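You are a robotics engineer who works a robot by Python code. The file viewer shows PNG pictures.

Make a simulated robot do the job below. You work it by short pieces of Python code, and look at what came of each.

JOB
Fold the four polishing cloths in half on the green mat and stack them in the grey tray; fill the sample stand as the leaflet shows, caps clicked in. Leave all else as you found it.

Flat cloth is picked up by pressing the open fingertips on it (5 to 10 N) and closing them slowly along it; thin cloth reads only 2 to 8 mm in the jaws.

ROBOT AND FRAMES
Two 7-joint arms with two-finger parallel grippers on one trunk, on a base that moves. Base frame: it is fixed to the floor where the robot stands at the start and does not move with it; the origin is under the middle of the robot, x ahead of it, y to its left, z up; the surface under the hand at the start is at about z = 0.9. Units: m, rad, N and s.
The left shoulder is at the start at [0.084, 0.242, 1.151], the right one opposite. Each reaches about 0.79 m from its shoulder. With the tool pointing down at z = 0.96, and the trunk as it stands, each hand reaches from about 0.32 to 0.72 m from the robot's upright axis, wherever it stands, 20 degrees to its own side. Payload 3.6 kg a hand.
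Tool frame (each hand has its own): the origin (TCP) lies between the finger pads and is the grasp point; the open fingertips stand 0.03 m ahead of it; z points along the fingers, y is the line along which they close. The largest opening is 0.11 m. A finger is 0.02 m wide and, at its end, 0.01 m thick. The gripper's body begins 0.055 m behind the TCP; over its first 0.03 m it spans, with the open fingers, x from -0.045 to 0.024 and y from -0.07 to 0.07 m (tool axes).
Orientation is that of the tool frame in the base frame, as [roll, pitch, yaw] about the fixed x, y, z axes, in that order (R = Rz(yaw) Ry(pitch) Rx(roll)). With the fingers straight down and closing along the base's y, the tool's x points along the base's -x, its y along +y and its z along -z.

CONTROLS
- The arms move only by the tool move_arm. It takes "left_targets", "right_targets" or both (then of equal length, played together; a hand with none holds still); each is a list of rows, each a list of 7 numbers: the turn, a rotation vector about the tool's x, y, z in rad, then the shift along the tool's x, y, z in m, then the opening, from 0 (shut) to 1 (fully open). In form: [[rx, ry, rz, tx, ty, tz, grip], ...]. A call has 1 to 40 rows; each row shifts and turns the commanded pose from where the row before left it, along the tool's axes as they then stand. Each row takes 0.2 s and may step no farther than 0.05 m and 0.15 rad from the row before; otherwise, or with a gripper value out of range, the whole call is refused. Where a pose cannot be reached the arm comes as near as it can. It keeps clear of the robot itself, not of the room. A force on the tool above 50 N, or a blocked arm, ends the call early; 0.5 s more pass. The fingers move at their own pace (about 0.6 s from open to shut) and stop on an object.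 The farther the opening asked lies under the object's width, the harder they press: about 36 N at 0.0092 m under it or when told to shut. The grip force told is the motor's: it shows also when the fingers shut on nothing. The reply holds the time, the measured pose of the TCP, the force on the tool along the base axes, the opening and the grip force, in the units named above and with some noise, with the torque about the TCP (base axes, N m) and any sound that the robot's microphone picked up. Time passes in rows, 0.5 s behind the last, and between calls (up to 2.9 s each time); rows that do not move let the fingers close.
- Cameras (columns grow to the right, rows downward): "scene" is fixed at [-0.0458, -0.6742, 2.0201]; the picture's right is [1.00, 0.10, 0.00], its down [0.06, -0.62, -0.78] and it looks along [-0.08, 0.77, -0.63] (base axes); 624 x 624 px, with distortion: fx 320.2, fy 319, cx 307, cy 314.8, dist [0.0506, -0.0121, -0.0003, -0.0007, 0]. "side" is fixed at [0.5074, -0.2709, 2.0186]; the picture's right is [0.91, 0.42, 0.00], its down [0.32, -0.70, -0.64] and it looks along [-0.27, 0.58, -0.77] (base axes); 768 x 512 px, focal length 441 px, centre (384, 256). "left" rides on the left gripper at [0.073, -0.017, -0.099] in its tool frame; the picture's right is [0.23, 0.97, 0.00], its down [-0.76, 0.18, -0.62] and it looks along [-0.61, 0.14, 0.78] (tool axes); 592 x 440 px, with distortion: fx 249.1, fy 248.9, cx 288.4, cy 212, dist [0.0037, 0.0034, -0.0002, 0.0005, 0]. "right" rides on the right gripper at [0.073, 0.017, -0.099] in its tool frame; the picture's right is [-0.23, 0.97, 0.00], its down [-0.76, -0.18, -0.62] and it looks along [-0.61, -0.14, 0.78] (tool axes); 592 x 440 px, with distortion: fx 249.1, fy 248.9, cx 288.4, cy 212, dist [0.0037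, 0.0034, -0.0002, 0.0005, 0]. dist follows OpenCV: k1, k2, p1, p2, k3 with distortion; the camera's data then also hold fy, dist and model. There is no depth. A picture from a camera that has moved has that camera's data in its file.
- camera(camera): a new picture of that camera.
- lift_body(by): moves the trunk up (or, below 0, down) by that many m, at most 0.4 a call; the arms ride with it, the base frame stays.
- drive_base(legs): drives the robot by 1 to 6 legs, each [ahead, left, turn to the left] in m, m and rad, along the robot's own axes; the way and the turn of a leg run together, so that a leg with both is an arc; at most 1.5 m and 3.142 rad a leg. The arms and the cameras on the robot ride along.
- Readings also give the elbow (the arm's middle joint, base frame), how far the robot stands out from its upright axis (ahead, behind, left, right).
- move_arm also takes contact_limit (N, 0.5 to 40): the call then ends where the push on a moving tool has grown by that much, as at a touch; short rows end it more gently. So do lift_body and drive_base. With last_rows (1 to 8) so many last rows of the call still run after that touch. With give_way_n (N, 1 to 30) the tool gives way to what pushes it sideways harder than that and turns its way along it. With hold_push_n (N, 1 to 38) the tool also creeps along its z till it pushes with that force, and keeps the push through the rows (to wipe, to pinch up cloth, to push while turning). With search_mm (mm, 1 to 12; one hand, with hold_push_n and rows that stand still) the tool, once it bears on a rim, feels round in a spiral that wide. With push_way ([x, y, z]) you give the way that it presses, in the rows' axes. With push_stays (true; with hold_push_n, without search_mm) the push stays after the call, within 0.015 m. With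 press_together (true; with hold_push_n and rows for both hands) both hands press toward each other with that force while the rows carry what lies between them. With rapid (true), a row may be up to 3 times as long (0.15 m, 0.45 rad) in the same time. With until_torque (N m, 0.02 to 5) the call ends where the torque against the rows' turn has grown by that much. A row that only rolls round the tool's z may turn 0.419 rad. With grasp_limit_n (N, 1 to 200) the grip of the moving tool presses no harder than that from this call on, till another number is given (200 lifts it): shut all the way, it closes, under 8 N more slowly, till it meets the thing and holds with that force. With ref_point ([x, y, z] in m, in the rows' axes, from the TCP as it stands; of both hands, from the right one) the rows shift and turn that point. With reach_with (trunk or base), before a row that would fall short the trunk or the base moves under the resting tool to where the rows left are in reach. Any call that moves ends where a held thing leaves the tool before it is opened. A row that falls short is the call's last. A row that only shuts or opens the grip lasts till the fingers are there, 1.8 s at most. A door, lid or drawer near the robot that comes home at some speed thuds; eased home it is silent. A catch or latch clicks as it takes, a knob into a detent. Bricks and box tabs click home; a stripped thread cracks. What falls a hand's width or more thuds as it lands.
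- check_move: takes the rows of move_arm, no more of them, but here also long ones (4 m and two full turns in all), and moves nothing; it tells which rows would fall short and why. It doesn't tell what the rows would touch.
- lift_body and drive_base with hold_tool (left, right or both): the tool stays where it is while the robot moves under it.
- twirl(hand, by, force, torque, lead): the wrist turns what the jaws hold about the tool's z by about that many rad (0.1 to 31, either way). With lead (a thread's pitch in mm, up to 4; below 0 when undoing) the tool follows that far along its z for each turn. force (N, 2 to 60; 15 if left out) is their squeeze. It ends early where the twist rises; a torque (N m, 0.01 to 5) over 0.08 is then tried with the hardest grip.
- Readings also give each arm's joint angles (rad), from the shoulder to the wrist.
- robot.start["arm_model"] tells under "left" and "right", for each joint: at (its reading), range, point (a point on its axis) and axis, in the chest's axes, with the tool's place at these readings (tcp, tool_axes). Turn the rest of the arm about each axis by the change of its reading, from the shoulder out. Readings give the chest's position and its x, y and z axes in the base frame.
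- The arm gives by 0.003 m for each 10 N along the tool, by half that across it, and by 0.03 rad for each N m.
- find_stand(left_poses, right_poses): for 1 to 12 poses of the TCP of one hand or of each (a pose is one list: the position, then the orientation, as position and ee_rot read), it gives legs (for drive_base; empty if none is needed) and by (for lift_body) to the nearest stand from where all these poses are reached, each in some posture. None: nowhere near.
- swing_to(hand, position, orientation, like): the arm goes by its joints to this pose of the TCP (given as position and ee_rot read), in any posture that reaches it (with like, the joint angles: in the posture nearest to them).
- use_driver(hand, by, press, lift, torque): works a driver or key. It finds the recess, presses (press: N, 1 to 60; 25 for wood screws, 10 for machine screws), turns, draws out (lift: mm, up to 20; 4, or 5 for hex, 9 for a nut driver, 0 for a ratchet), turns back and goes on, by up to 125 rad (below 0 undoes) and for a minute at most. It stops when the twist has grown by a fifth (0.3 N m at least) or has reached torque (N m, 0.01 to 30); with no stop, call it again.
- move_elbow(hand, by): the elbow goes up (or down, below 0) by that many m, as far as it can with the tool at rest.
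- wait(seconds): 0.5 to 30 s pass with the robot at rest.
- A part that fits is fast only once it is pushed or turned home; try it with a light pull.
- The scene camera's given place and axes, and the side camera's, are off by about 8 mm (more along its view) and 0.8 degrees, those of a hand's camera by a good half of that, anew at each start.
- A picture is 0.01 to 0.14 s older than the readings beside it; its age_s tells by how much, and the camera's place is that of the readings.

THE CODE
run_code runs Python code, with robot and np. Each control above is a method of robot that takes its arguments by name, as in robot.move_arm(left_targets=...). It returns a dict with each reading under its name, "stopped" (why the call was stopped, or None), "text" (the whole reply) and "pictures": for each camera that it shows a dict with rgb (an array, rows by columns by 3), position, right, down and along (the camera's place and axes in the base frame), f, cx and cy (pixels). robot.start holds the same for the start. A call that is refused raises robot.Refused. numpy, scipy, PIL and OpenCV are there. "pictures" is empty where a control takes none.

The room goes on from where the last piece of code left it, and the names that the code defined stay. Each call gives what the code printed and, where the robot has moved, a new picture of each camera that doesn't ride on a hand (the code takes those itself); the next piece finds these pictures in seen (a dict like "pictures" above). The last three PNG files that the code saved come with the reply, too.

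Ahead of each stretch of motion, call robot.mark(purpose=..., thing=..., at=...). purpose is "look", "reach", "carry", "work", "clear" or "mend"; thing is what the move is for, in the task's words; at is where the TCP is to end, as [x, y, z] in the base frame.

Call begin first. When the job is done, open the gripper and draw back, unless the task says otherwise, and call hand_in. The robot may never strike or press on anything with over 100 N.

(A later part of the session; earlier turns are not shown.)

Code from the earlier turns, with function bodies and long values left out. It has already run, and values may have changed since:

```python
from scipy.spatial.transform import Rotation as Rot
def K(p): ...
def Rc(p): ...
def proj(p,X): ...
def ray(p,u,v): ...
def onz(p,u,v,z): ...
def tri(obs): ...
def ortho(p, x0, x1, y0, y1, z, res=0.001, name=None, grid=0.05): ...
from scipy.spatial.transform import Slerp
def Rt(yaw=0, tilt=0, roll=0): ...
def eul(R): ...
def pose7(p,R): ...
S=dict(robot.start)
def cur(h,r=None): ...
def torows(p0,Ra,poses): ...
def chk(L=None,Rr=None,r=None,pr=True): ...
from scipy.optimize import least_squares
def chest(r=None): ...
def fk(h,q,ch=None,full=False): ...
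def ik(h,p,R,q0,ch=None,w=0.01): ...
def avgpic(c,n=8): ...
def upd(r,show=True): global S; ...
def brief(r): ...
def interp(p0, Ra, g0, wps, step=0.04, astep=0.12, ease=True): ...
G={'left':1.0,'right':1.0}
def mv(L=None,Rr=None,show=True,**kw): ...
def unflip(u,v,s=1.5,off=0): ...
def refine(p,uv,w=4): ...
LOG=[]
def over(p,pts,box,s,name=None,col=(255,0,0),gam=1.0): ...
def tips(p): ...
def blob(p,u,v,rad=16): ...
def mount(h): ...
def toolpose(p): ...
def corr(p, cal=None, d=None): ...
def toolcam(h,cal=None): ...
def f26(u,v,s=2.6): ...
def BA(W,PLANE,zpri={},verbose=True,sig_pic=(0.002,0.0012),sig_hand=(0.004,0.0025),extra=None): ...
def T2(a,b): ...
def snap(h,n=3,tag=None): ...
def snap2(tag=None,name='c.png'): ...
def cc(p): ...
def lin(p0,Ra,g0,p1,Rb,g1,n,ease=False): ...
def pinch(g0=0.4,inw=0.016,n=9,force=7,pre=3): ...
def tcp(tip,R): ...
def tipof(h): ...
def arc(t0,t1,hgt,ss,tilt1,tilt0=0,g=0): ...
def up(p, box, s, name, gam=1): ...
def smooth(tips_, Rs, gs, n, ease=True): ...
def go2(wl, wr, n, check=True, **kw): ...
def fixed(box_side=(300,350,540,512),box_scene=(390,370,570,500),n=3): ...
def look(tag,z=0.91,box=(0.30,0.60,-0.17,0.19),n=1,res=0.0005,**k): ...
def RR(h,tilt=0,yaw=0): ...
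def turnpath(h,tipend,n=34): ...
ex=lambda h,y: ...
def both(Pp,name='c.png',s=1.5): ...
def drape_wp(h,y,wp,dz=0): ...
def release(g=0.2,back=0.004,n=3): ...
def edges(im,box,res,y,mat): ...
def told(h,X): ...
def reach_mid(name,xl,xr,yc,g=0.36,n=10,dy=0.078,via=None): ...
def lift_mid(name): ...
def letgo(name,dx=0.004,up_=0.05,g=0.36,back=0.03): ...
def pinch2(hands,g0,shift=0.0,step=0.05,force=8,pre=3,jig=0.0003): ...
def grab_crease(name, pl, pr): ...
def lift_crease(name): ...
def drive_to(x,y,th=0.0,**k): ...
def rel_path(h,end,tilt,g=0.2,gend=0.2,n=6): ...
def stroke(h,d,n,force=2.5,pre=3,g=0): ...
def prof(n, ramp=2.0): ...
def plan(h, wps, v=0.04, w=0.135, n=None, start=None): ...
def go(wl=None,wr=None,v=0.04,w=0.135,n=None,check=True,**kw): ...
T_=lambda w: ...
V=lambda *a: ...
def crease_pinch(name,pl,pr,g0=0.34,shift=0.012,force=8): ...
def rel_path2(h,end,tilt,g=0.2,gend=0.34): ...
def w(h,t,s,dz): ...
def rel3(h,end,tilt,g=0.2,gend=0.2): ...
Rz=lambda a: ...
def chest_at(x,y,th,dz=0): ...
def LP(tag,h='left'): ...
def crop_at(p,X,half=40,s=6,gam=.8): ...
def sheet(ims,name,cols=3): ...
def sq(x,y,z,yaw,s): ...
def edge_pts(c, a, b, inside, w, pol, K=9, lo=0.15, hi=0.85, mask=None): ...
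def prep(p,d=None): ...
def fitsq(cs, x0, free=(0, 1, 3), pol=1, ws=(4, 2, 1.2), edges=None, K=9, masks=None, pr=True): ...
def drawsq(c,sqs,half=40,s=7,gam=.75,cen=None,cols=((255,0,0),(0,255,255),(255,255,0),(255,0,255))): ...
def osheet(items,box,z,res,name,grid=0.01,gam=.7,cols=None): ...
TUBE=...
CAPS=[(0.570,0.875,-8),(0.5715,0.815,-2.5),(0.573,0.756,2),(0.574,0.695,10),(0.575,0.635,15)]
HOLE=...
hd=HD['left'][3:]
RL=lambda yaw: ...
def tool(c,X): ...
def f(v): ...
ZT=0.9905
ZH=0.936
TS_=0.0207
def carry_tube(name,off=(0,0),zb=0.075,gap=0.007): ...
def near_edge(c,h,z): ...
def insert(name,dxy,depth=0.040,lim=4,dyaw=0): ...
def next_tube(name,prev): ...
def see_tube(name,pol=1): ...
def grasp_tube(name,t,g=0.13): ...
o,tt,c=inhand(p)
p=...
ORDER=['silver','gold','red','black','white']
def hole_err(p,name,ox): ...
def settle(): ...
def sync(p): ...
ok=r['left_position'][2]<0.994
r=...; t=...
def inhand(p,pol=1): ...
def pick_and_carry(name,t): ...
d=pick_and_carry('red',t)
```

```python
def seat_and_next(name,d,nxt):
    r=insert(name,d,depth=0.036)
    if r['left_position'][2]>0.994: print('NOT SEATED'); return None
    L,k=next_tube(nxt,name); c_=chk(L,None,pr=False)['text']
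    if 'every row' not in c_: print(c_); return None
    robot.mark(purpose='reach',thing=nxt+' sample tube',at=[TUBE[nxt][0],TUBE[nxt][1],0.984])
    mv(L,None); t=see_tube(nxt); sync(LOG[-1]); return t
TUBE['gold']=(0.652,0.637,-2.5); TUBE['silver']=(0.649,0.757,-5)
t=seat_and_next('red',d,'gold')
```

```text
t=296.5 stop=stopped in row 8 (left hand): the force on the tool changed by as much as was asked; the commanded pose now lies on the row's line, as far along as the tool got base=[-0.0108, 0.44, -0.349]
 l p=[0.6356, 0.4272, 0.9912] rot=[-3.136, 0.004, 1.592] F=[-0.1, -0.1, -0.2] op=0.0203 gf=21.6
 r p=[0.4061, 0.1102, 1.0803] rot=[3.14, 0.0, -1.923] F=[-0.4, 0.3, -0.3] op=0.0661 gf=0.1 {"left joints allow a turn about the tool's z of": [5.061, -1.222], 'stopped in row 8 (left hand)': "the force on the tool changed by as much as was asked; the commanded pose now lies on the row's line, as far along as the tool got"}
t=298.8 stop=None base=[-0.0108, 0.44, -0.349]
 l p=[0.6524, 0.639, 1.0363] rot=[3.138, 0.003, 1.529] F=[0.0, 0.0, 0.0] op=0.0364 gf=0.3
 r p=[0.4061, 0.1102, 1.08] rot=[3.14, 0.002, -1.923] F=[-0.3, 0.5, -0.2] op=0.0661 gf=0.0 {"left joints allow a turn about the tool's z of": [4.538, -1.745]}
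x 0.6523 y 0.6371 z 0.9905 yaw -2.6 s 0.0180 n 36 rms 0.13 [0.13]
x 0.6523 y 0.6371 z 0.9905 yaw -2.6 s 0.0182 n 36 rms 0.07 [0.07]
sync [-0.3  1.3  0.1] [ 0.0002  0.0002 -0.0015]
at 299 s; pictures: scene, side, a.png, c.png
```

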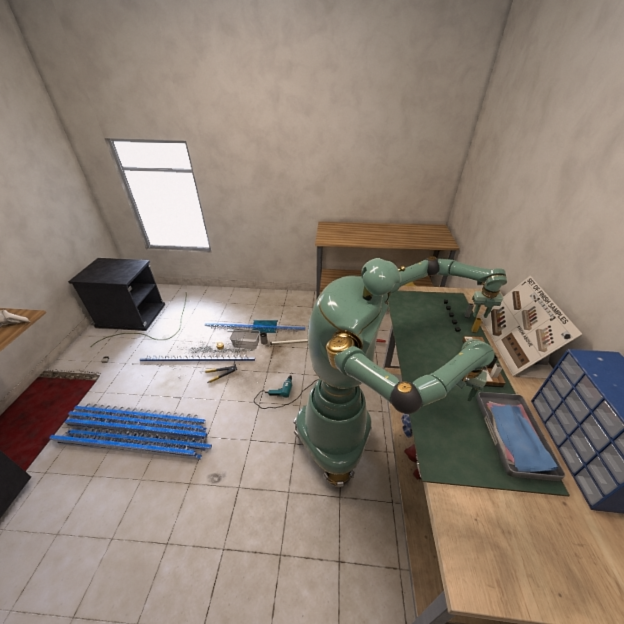

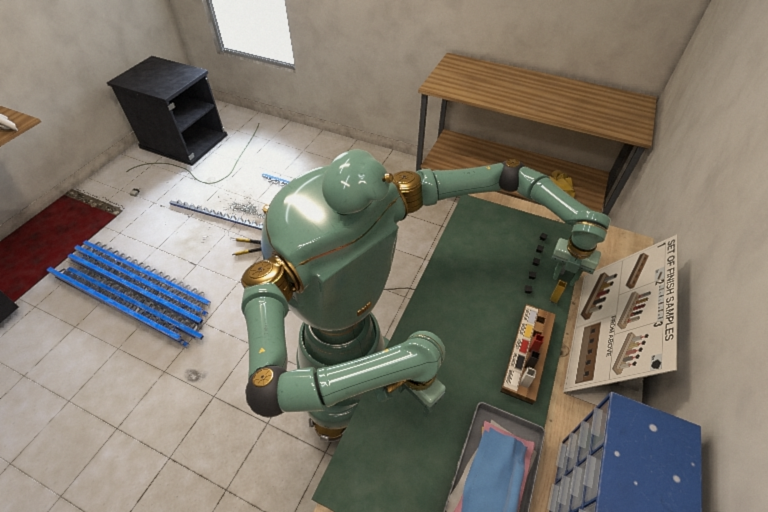

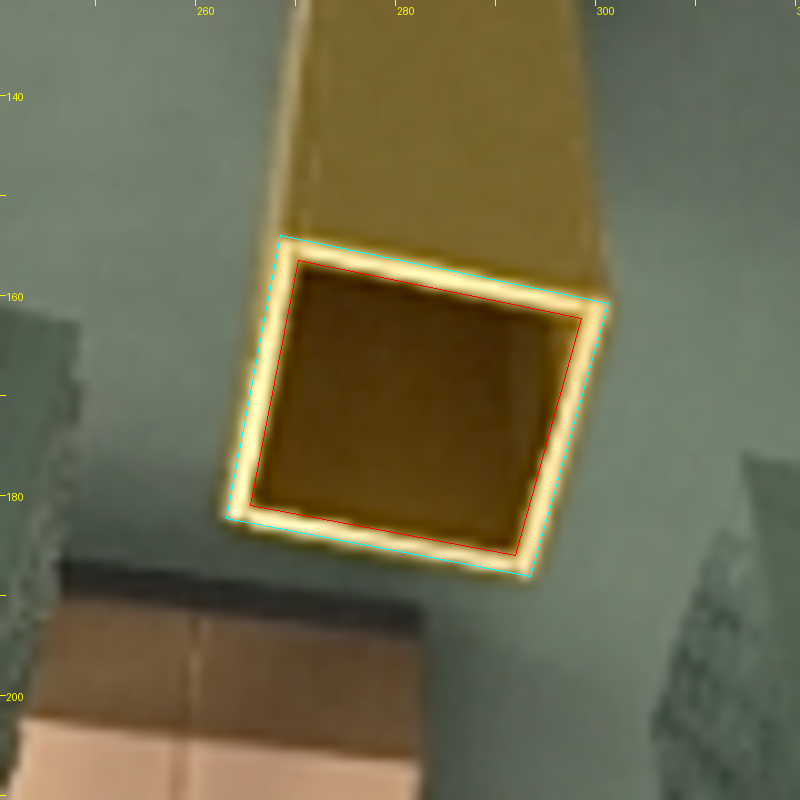

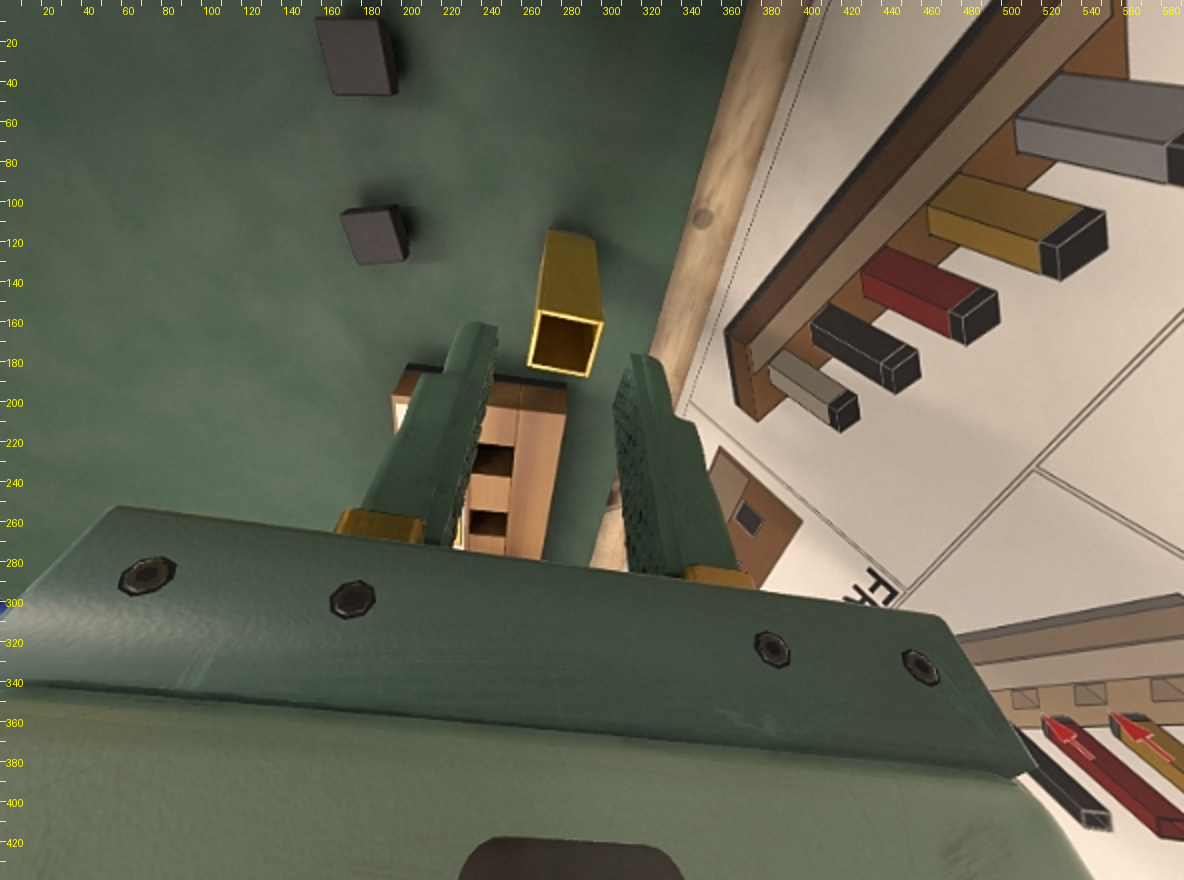

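```python
def carry_tube(name,off=(0,0),zb=0.075,gap=0.007):
    p0,R0_=cur('left'); x,y,a=HOLE[name]; R=RL(a); g=G['left']
    P=V(x,y,ZH+gap+zb)-hd-R@V(off[0],off[1],0)
    robot.mark(purpose='carry',thing=name+' sample tube',at=[float(P[0]),float(P[1]),0.991])
    Rm=Slerp([0,1],Rot.from_matrix([R0_,R]))(0.5).as_matrix()
    wp=[(p0+[0,-0.002,0.022],R0_,g),(V(p0[0]-0.003,p0[1]-0.025,1.028),R0_,g),(V((p0[0]+P[0])/2,(p0[1]+P[1])/2,1.036),Rm,g),(P+[0,0.018,0.011],R,g),(P,R,g)]
    return go(wp,None,v=0.035)
d=pick_and_carry('gold',t)
```

```text
t=300.8 stop=None base=[-0.0108, 0.44, -0.349]
 l p=[0.6536, 0.6371, 0.9835] rot=[-3.141, -0.003, 1.525] F=[0.0, 0.1, 0.1] op=0.0203 gf=21.2
 r p=[0.4061, 0.1104, 1.08] rot=[3.14, 0.0, -1.923] F=[-0.4, 0.5, -0.1] op=0.0661 gf=0.1 {'left_mean force': [-0.04, 0.1, 0.12], 'right_mean force': [-0.29, 0.5, -0.19], "left joints allow a turn about the tool's z of": [4.712, -1.745]}
x 0.6522 y 0.6375 z 0.9912 yaw -2.6 s 0.0180 n 18 rms 0.18 [0.18]
in hand [ 1.  -0.  -7.2]
sync [-0.1  1.2  0.1] [-0.0005  0.0016 -0.0017]
t=302.7 stop=None base=[-0.0108, 0.44, -0.349]
 l p=[0.634, 0.4785, 1.0171] rot=[-3.136, -0.002, 1.595] F=[-0.1, -0.1, -0.1] op=0.0203 gf=21.1
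 r p=[0.4061, 0.1105, 1.0802] rot=[3.14, 0.0, -1.922] F=[-0.4, 0.3, -0.2] op=0.0661 gf=0.0 {"left joints allow a turn about the tool's z of": [4.887, -1.396]}
sync [-0.5  1.2 -0.1] [ 0.0004  0.0003 -0.0028]
x 0.6282 y 0.5304 z 0.9360 yaw 1.5 s 0.0228 n 60 rms 0.11 [0.11]
near edge y off 0.0001
hole [0.6295 0.4786] err mm [-2.2 -0.4]
at 303 s; pictures: scene, side, a.png, b.png
```

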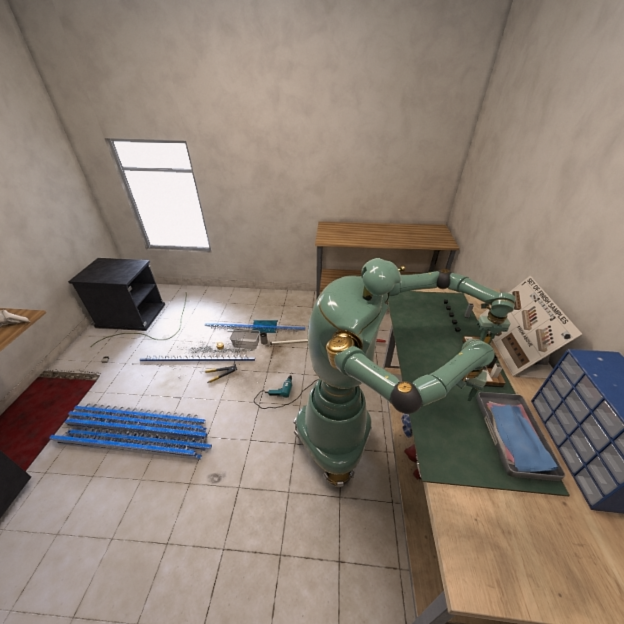

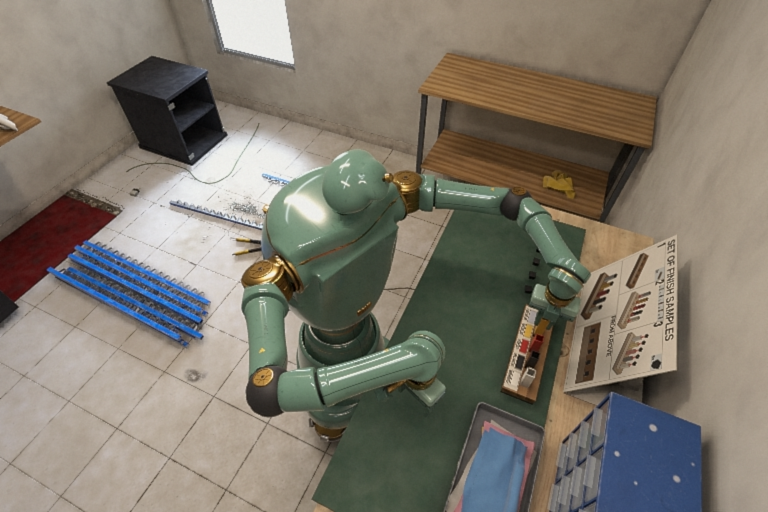

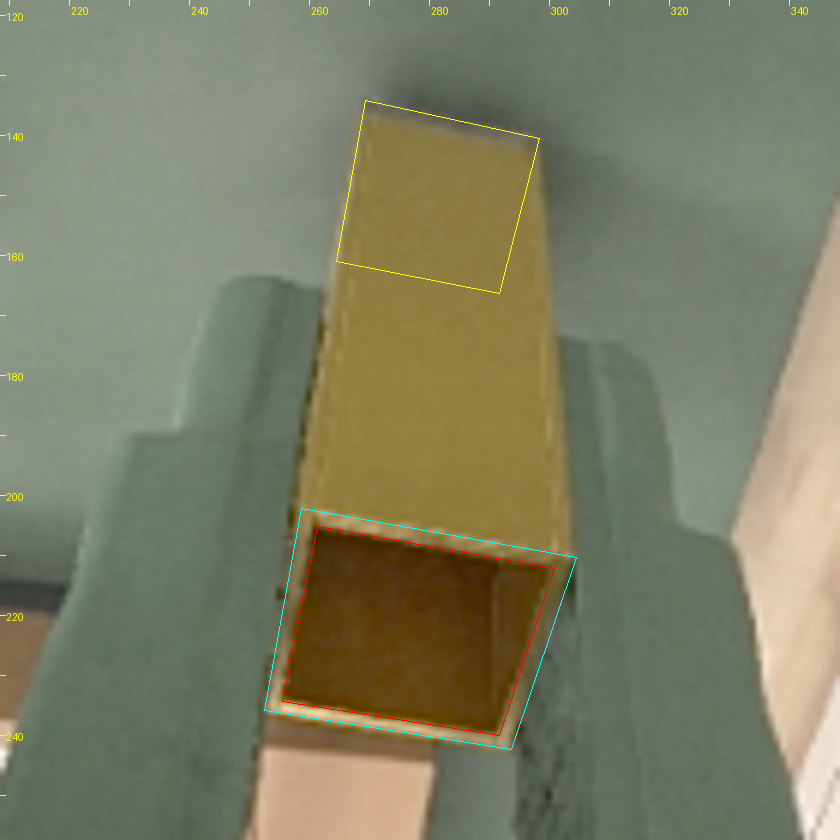

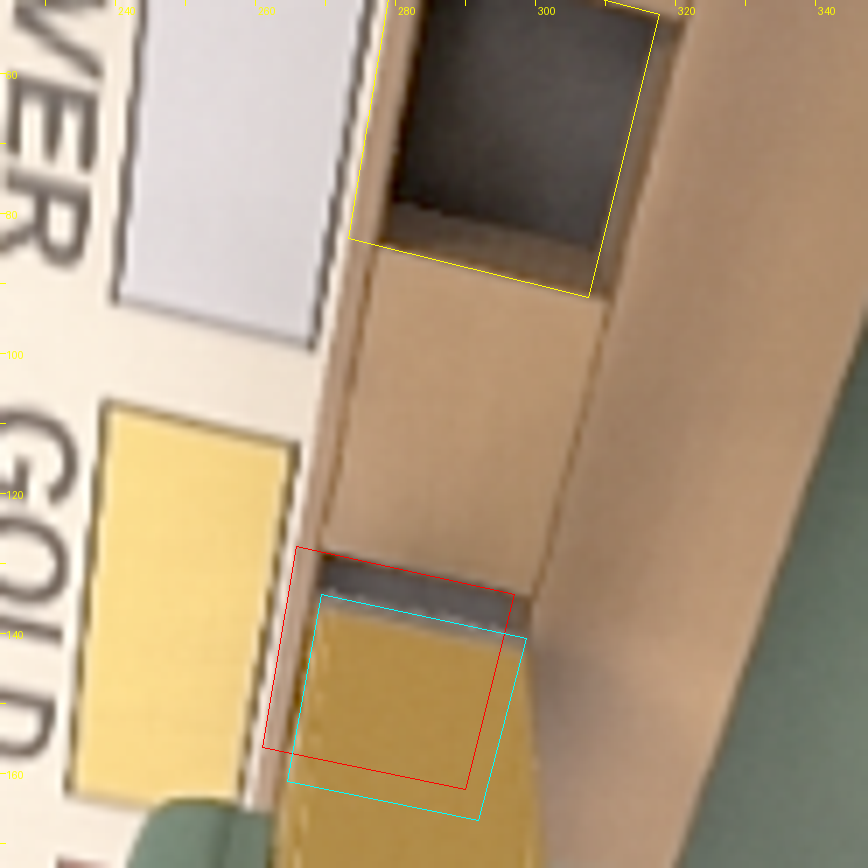

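```python
import types
def hole_err(p,name,ox,ws=(2.5,1.5,1.2)):
    c=prep(p); i=ORDER.index(name); sqs=[]
    if i>0:
        nb=ORDER[i-1]; hb=fitsq([c],[*HOLE[nb][:2],ZH,0.025,0.0228],free=(0,1,3),ws=ws,K=15); HOLE[nb]=(hb[0],hb[1],1.45); sqs=[hb]
        hw=[hb[0]+0.0518*np.sin(0.0255),hb[1]-0.0518,ZH,0.0255,0.0228]
    else: hw=[*HOLE[name][:2],ZH,0.0255,0.0228]
    E=near_edge(c,hw,ZH); print('near edge y off',round(np.median(E[:,1])-(hw[1]+0.0114),4))
    B=c['tp']+c['tR']@V(ox,0,0.075); d=np.array(hw[:2])-B[:2]; print('hole',np.round(hw[:2],4),'err mm',(d*1000).round(1))
    HOLE[name]=(hw[0],hw[1],1.45)
    drawsq(c,[hw,[B[0],B[1],B[2]+0.003,0.0255,TS_]]+sqs,62,7,cen=[hw[0],hw[1]+0.025,ZH],gam=.6).save('b.png')
    return d
HOLE['silver']=(0.6305,0.5304,1.45)
d=hole_err(LP('h_gold'),'gold',0.001)
```

```text
x 0.6307 y 0.5305 z 0.9360 yaw 1.5 s 0.0228 n 60 rms 0.11 [0.11]
near edge y off 0.0002
hole [0.632  0.4787] err mm [ 0.2 -0.3]
at 303 s; pictures: b.png
```

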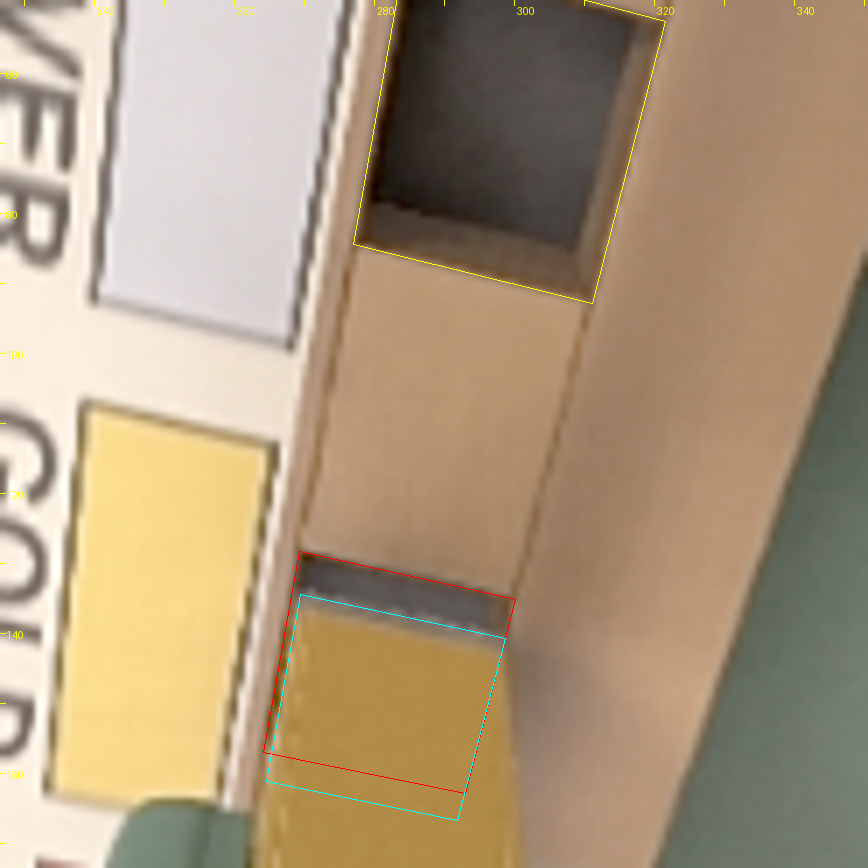

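```python
t=seat_and_next('gold',d,'silver')
```

```text
t=304.9 stop=stopped in row 8 (left hand): the force on the tool changed by as much as was asked; the commanded pose now lies on the row's line, as far along as the tool got base=[-0.0109, 0.44, -0.349]
 l p=[0.6349, 0.478, 0.9913] rot=[-3.135, -0.002, 1.595] F=[-0.9, 0.4, -0.1] op=0.0203 gf=21.8
 r p=[0.4058, 0.1104, 1.0801] rot=[3.14, 0.0, -1.924] F=[-0.3, 0.4, -0.2] op=0.0661 gf=0.1 {"left joints allow a turn about the tool's z of": [5.061, -1.396], 'stopped in row 8 (left hand)': "the force on the tool changed by as much as was asked; the commanded pose now lies on the row's line, as far along as the tool got"}
t=307.8 stop=None base=[-0.0108, 0.44, -0.349]
 l p=[0.6495, 0.7596, 1.0359] rot=[3.135, 0.007, 1.482] F=[0.0, 0.0, 0.2] op=0.0378 gf=0.2
 r p=[0.406, 0.1104, 1.0801] rot=[3.14, 0.0, -1.924] F=[-0.2, 0.4, -0.3] op=0.0661 gf=0.1 {"left joints allow a turn about the tool's z of": [4.189, -1.92]}
x 0.6488 y 0.7568 z 0.9905 yaw -6.6 s 0.0180 n 36 rms 0.09 [0.09]
x 0.6488 y 0.7568 z 0.9905 yaw -6.6 s 0.0181 n 36 rms 0.07 [0.07]
sync [-0.3  1.  -0.1] [-0.0014  0.0014 -0.0024]
at 308 s; pictures: scene, side, a.png, c.png
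```

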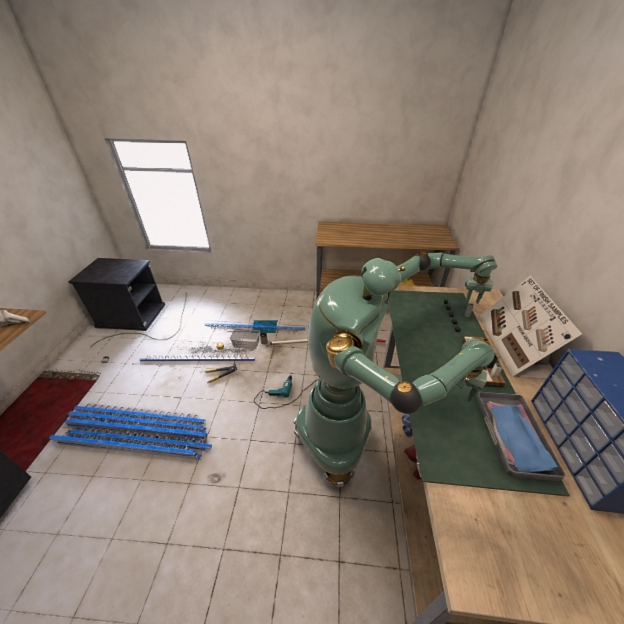

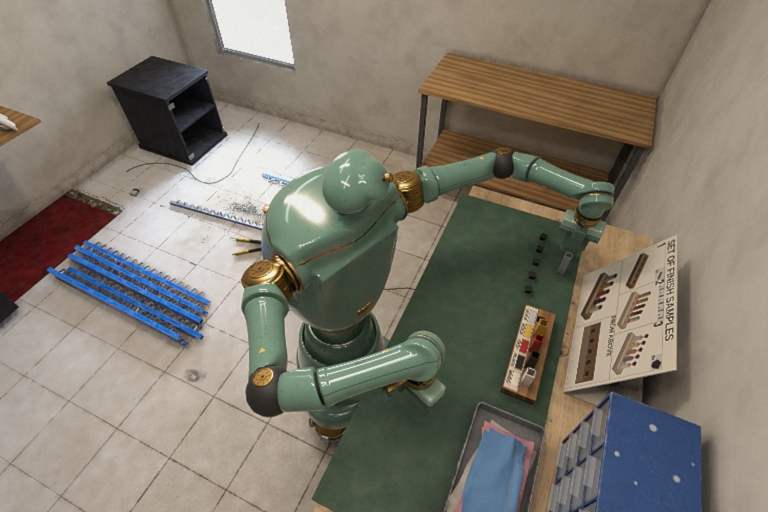

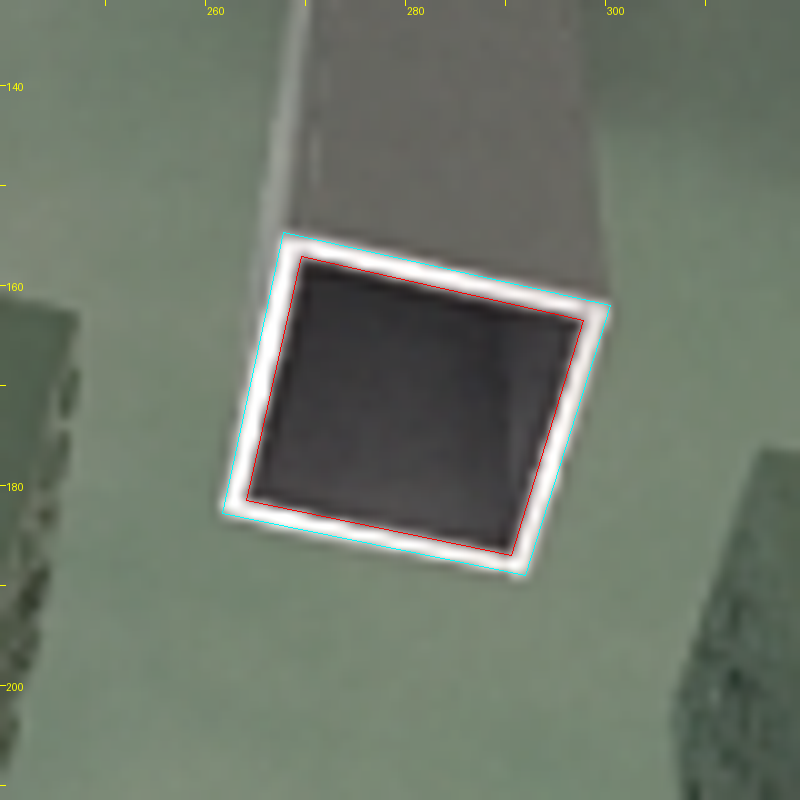

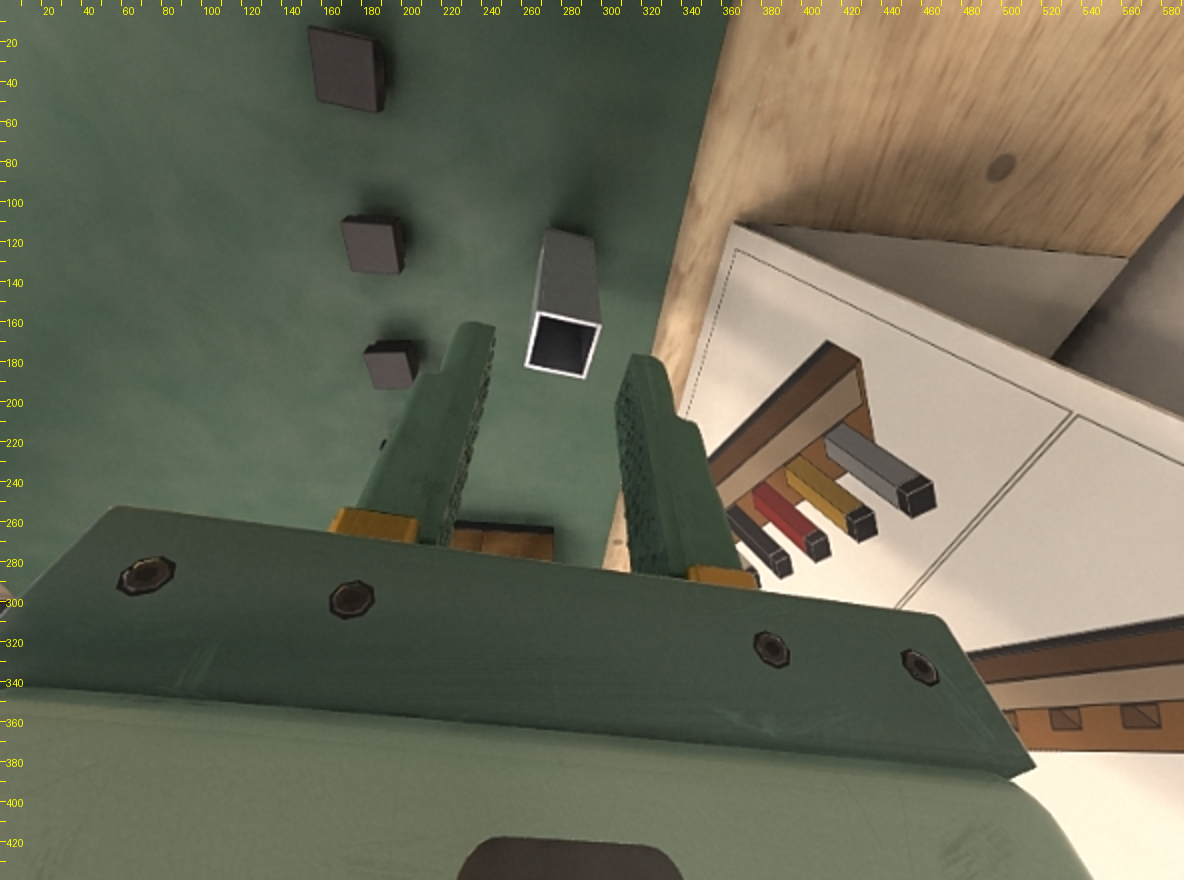

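```python
d=pick_and_carry('silver',t)
```

```text
t=309.9 stop=None base=[-0.0108, 0.44, -0.349]
 l p=[0.6504, 0.7569, 0.983] rot=[-3.136, -0.005, 1.458] F=[0.0, -0.1, 0.1] op=0.0203 gf=21.9
 r p=[0.4061, 0.1104, 1.08] rot=[3.14, 0.0, -1.924] F=[-0.3, 0.3, -0.3] op=0.0661 gf=0.0 {'left_mean force': [0.03, -0.1, 0.37], 'right_mean force': [-0.38, 0.36, -0.31], "left joints allow a turn about the tool's z of": [4.363, -1.745]}
x 0.6490 y 0.7567 z 0.9904 yaw -6.4 s 0.0180 n 18 rms 0.26 [0.26]
in hand [ 0.3 -0.1 -7.2]
sync [-0.1  1.3 -0.2] [-0.0001  0.0011 -0.0021]
t=312.2 stop=None base=[-0.0108, 0.44, -0.349]
 l p=[0.6309, 0.5309, 1.0181] rot=[3.142, 0.002, 1.587] F=[0.0, -0.1, 0.0] op=0.0203 gf=21.8
 r p=[0.4061, 0.1105, 1.0801] rot=[3.14, 0.0, -1.922] F=[-0.3, 0.4, 0.0] op=0.0661 gf=0.0 {"left joints allow a turn about the tool's z of": [4.887, -1.396]}
sync [-0.3  1.4  0.2] [-0.001   0.0012 -0.0007]
near edge y off 0.0006
hole [0.6307 0.5305] err mm [ 1.3 -0.2]
at 312 s; pictures: scene, side, a.png, b.png
```

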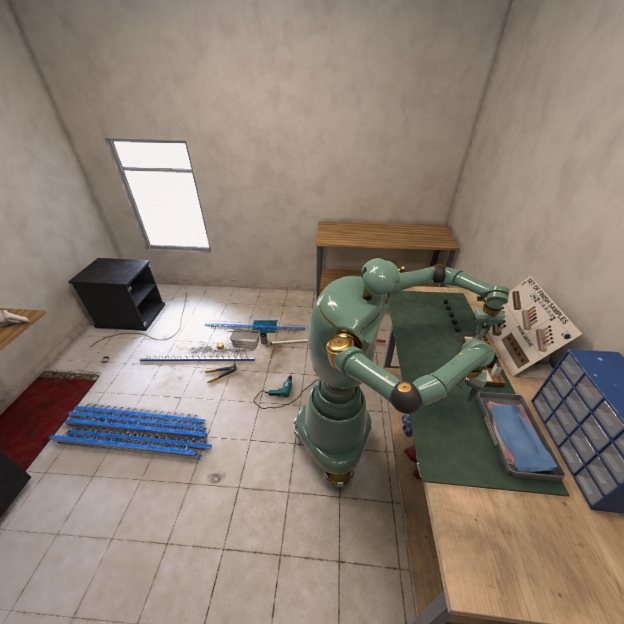

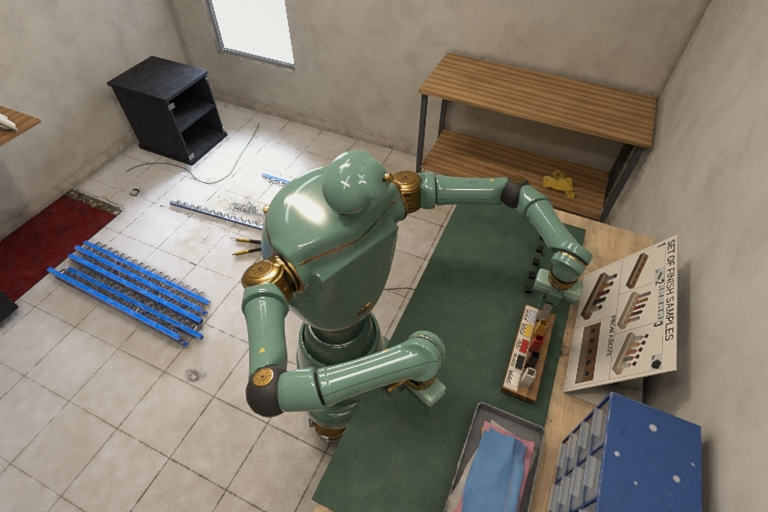

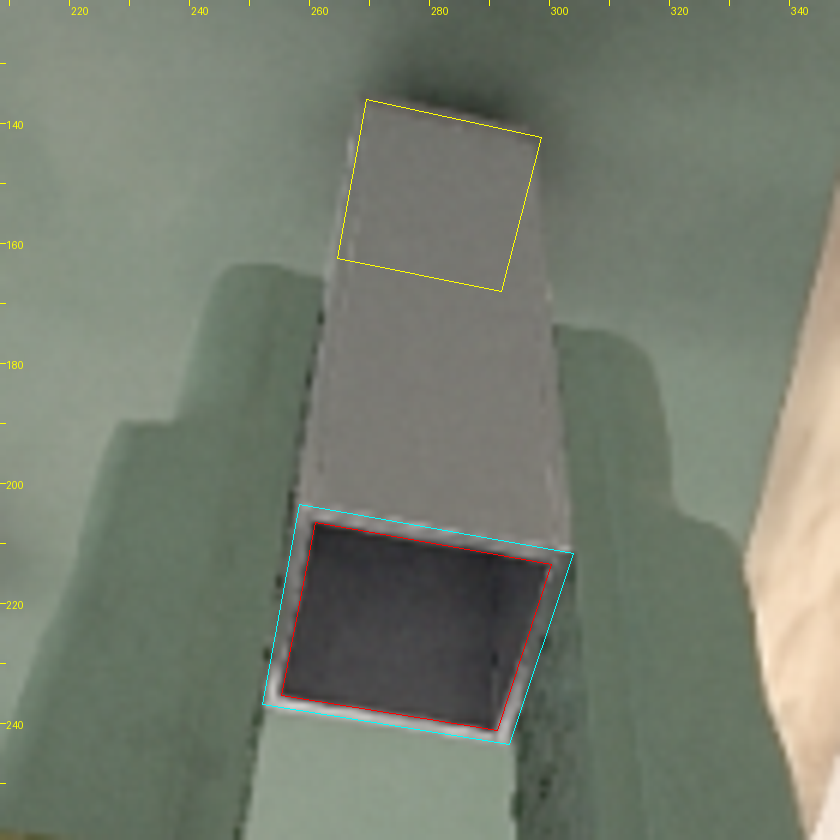

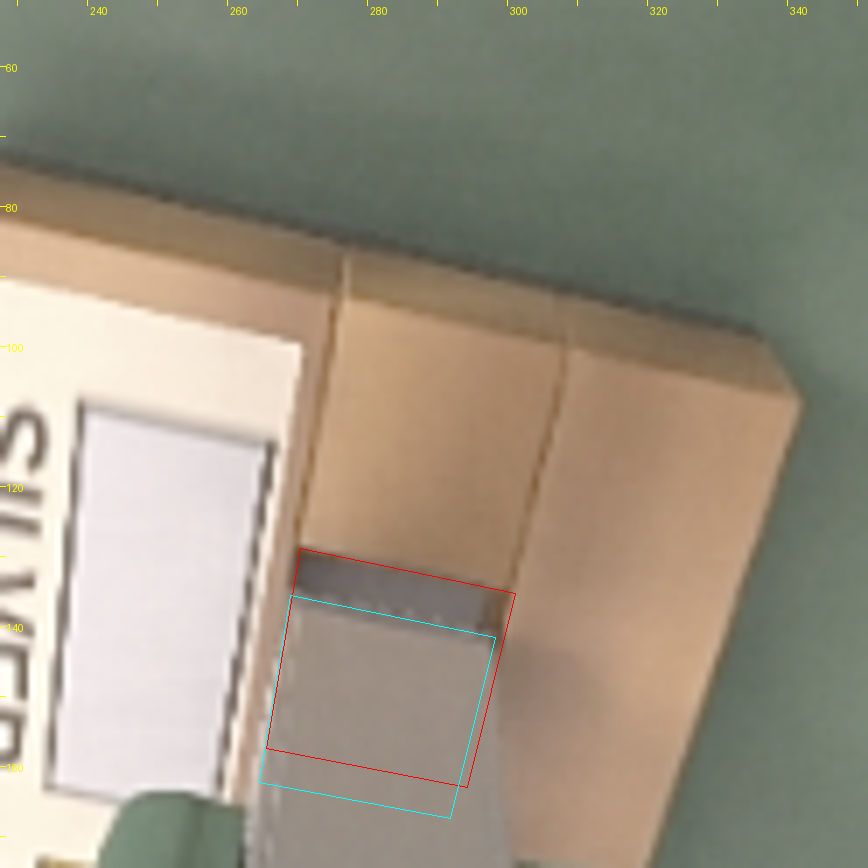

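```python
r=insert('silver',(0.0009,0.0002),depth=0.036)
sheet([crop_at(LP('b_cr2'),[0.575,0.635,0.917],30,12,.45),crop_at(LP('y_m2'),[0.570,0.875,0.917],30,12,.45)],'a.png')
sheet([crop_at(LP('y_hang2'),[0.570,0.875,0.917],30,12,.45),crop_at(LP('b_cr2'),[0.574,0.695,0.917],45,8,.45)],'b.png')
```

```text
t=314.5 stop=stopped in row 8 (left hand): the force on the tool changed by as much as was asked; the commanded pose now lies on the row's line, as far along as the tool got base=[-0.0108, 0.44, -0.349]
 l p=[0.6322, 0.5308, 0.991] rot=[-3.141, 0.001, 1.585] F=[0.1, 0.0, 0.0] op=0.0203 gf=21.6
 r p=[0.4059, 0.1104, 1.0801] rot=[3.14, 0.0, -1.923] F=[-0.3, 0.4, -0.1] op=0.0661 gf=0.1 {"left joints allow a turn about the tool's z of": [4.887, -1.396], 'stopped in row 8 (left hand)': "the force on the tool changed by as much as was asked; the commanded pose now lies on the row's line, as far along as the tool got"}
at 315 s; pictures: scene, side, a.png, b.png
```

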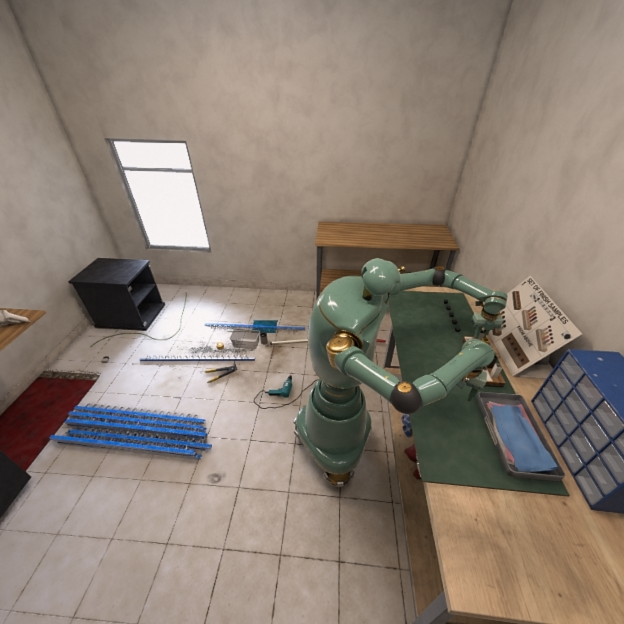

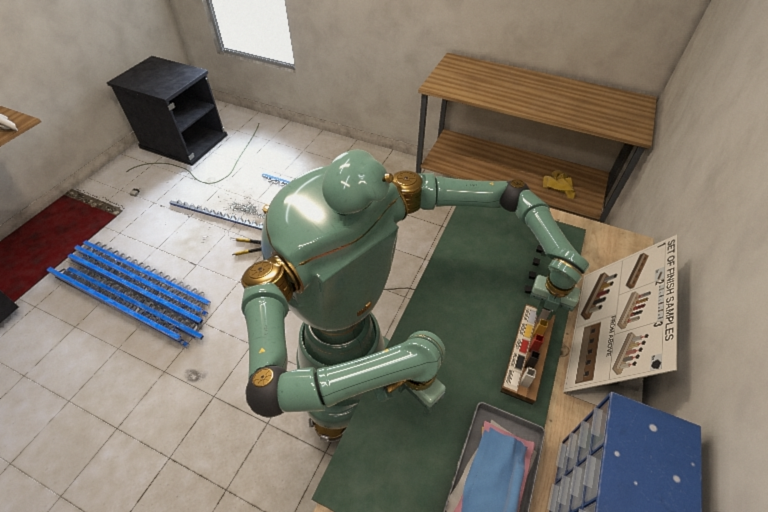

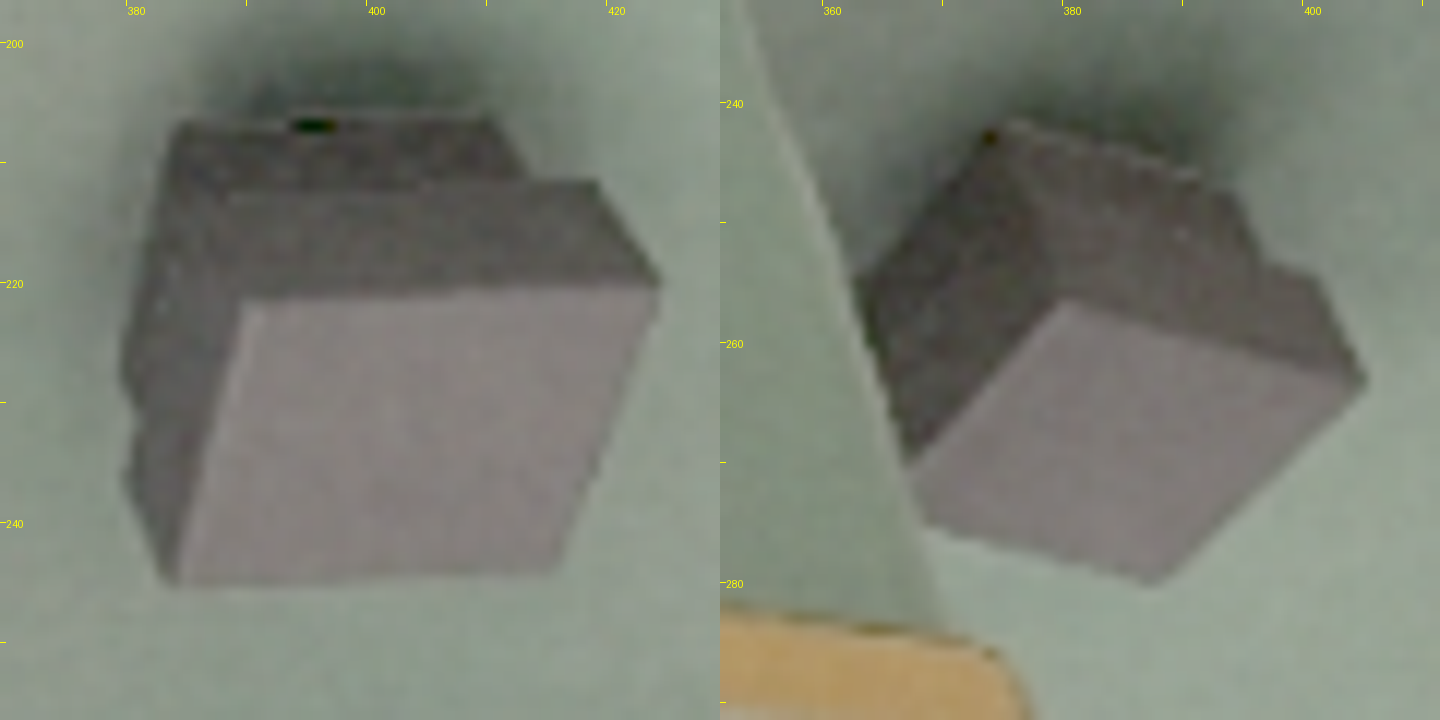

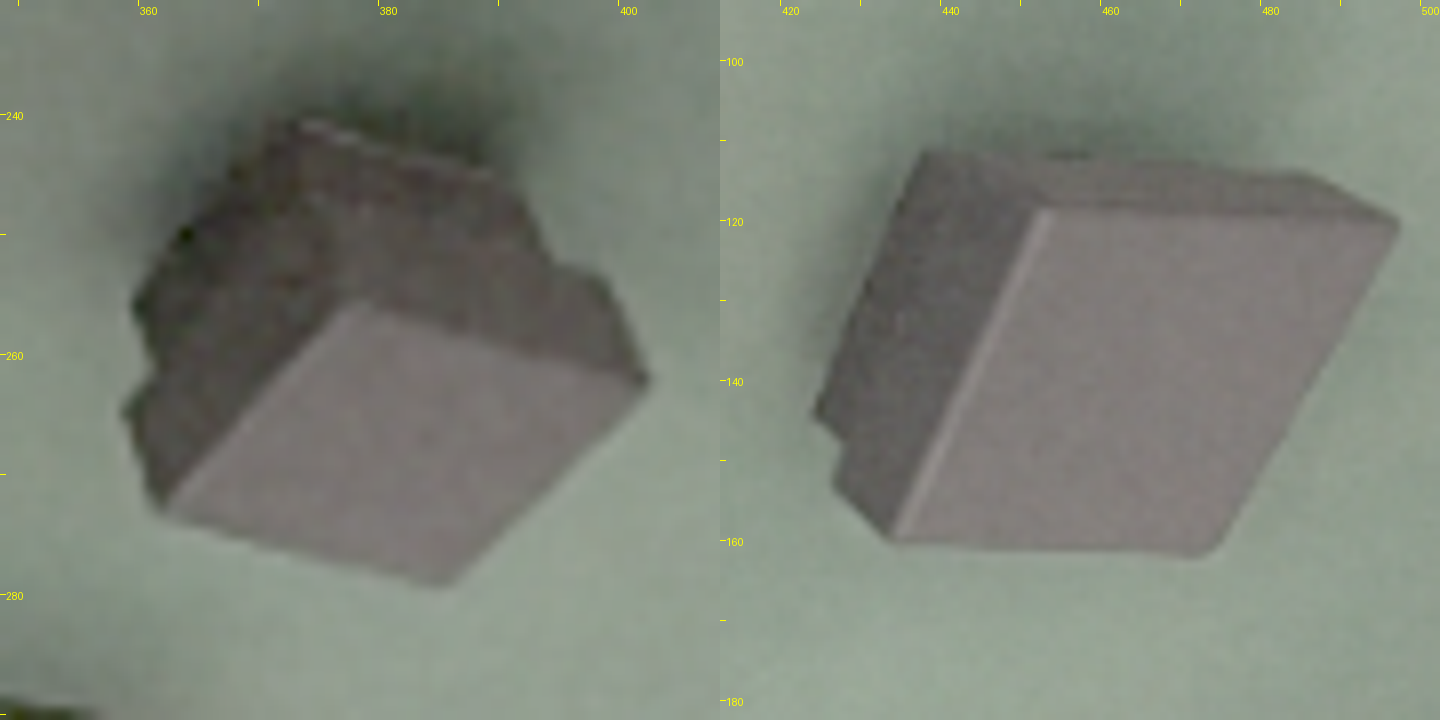

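```python
def capfit(c,obs,x0):
    def f(v):
        x,y,a,zt,hh,ps,pl=v; r=[]
        for (k,i),uv in obs.items():
            C={'t':sq(x,y,zt,a,0.0207),'h':sq(x,y,zt-hh,a,0.0207),'p':sq(x,y,zt-hh-pl,a,ps)}[k]
            r+=list(proj(c,C[i])[0]-uv)
        return np.array(r)
    s_=least_squares(f,x0,x_scale=0.001); print(s_.x.round(4),np.abs(f(s_.x)).max().round(1))
capfit(cc(LP('b_cr2')),{('t',1):(389.5,221.4),('t',0):(424.8,220),('t',3):(416,244),('t',2):(383.7,245.5),('h',0):(419.2,211.4),('h',2):(379.5,236.5),('p',0):(410.5,206.2),('p',1):(384.2,206.5),('p',2):(379.3,227.5)},[0.575,0.635,0.26,0.923,0.008,0.0175,0.008])
capfit(cc(LP('y_hang2')),{('t',1):(378,255.3),('t',0):(402.7,262.3),('t',3):(385.8,279.5),('t',2):(361.5,273.2),('h',0):(398.7,253.3),('h',2):(358.5,264.7),('p',0):(391.3,245.7),('p',1):(372,240),('p',2):(359.3,255.5)},[0.570,0.875,-0.14,0.923,0.008,0.0175,0.008])
capfit(cc(LP('b_cr2')),{('t',1):(452.3,118),('t',0):(497.7,120),('t',3):(473,162),('t',2):(433.5,160.3),('h',0):(486,114),('h',2):(426.3,153),('p',2):(423.8,144),('p',1):(437.8,111)},[0.574,0.695,0.17,0.923,0.008,0.0175,0.008])
for tg,i in(('t_gold',4),('t_gold',3),('t_black',4),('t_black',3),('t_silver',2),('t_silver',3),('t_white',1),('t_white',2),('t_red',0),('t_red',1)):
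    x,y,a=CAPS[i]; print(tg,i,end=' '); fitsq([prep(LP(tg))],[x,y,0.9235,np.radians(a),0.0207],free=(0,1,3,4),pol=(-1,2,-1),ws=(4,2,1.2))
```

```text
[0.5749 0.6348 0.2653 0.9221 0.0082 0.0174 0.0077] 0.8
[ 0.5715  0.8729 -0.1447  0.9208  0.0082  0.0174  0.0084] 0.4
[0.5734 0.6955 0.1604 0.9219 0.0081 0.0174 0.0077] 0.5
t_gold 4 x 0.5726 y 0.6357 z 0.9235 yaw 15.3 s 0.0225 n 22 rms 0.15 [0.15]
t_gold 3 numpy/_core/fromnumeric.py:3860: RuntimeWarning: Mean of empty slice.
  return _methods._mean(a, axis=axis, dtype=dtype,
numpy/_core/_methods.py:144: RuntimeWarning: invalid value encountered in scalar divide
  ret = ret.dtype.type(ret / rcount)
x 1.0324 y 0.7635 z 0.9235 yaw 4.9 s 0.0171 n 0 rms nan [0.0]
t_black 4 x 0.5724 y 0.6357 z 0.9235 yaw 14.5 s 0.0226 n 20 rms 0.17 [0.17]
t_black 3 x 0.0629 y 0.6695 z 0.9235 yaw 14.7 s 0.1835 n 0 rms nan [0.0]
t_silver 2 x 0.5696 y 0.7556 z 0.9235 yaw 3.9 s 0.0232 n 24 rms 0.19 [0.19]
t_silver 3 x 0.5701 y 0.6939 z 0.9235 yaw 9.2 s 0.0207 n 21 rms 0.19 [0.19]
t_white 1 x 0.7401 y 0.6252 z 0.9235 yaw 177.2 s 0.3403 n 0 rms nan [0.0]
t_white 2 x 0.9560 y 0.3917 z 0.9235 yaw 1.8 s -0.7291 n 0 rms nan [0.0]
t_red 0 x 0.5739 y 0.8635 z 0.9235 yaw -14.2 s 0.0021 n 4 rms 0.03 [0.03]
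t_red 1 x 1.2304 y 0.0856 z 0.9235 yaw -182.6 s 1.3748 n 0 rms nan [0.0]
at 315 s; pictures: none, as the robot has not moved
```

```python
ZC=0.9235
CAPS=[(0.5705,0.874,-8.2),(0.571,0.8145,-2.5),(0.5715,0.755,3),(0.573,0.695,9.5),(0.5745,0.635,15.2)]
def see_cap(i,x0=None):
    p=snap('left',4,'c%d'%i); c=prep(p); x,y,a=x0 or CAPS[i]
    t=fitsq([c],[x,y,ZC,np.radians(a),0.0207],ws=(4,2,1.2),pol='any',K=13); fitsq([c],t,free=(0,1,3,4),ws=(1.2,),pol='any',K=13)
    drawsq(c,[t,[t[0],t[1],ZC-0.008,t[3],0.0207],[t[0],t[1],ZC-0.016,t[3],0.0174]],36,11,gam=.5).save('a.png'); sync(p); return t
p0,R0_=cur('left'); x,y,a=CAPS[4]; tgt=V(x,y,0.968)-hd-V(-0.0003,0.0013,0)
robot.mark(purpose='reach',thing='first cap',at=[x,y,0.947])
L=[(p0,R0_,0.31)]+plan('left',[(p0+[0,0.028,0.004],R0_,0.33),(V(0.605,0.605,0.992),RL(8),0.33),(tgt,RL(a),0.32)],start=(p0,R0_,0.31),v=0.025)
print(chk(L,None,pr=False)['text'][:100],len(L))
r=mv(L,None)
t=see_cap(4); over(LOG[-1],[],(0,0,592,440),2,'c.png')
```

```text
every row is in reach 8
t=317.0 stop=None base=[-0.0108, 0.44, -0.349]
 l p=[0.575, 0.6358, 0.9671] rot=[3.138, 0.005, 1.841] F=[-0.1, 0.0, 0.1] op=0.0343 gf=0.1
 r p=[0.4061, 0.1103, 1.08] rot=[3.14, 0.0, -1.923] F=[-0.3, 0.3, 0.0] op=0.0661 gf=0.1 {"left joints allow a turn about the tool's z of": [5.236, -0.873]}
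x 0.5718 y 0.6342 z 0.9235 yaw 16.5 s 0.0207 n 52 rms 0.35 [0.35]
x 0.5717 y 0.6342 z 0.9235 yaw 16.3 s 0.0207 n 52 rms 0.34 [0.34]
sync [-0.4  1.1 -0. ] [-0.0008  0.0007 -0.0018]
at 317 s; pictures: scene, side, a.png, c.png
```

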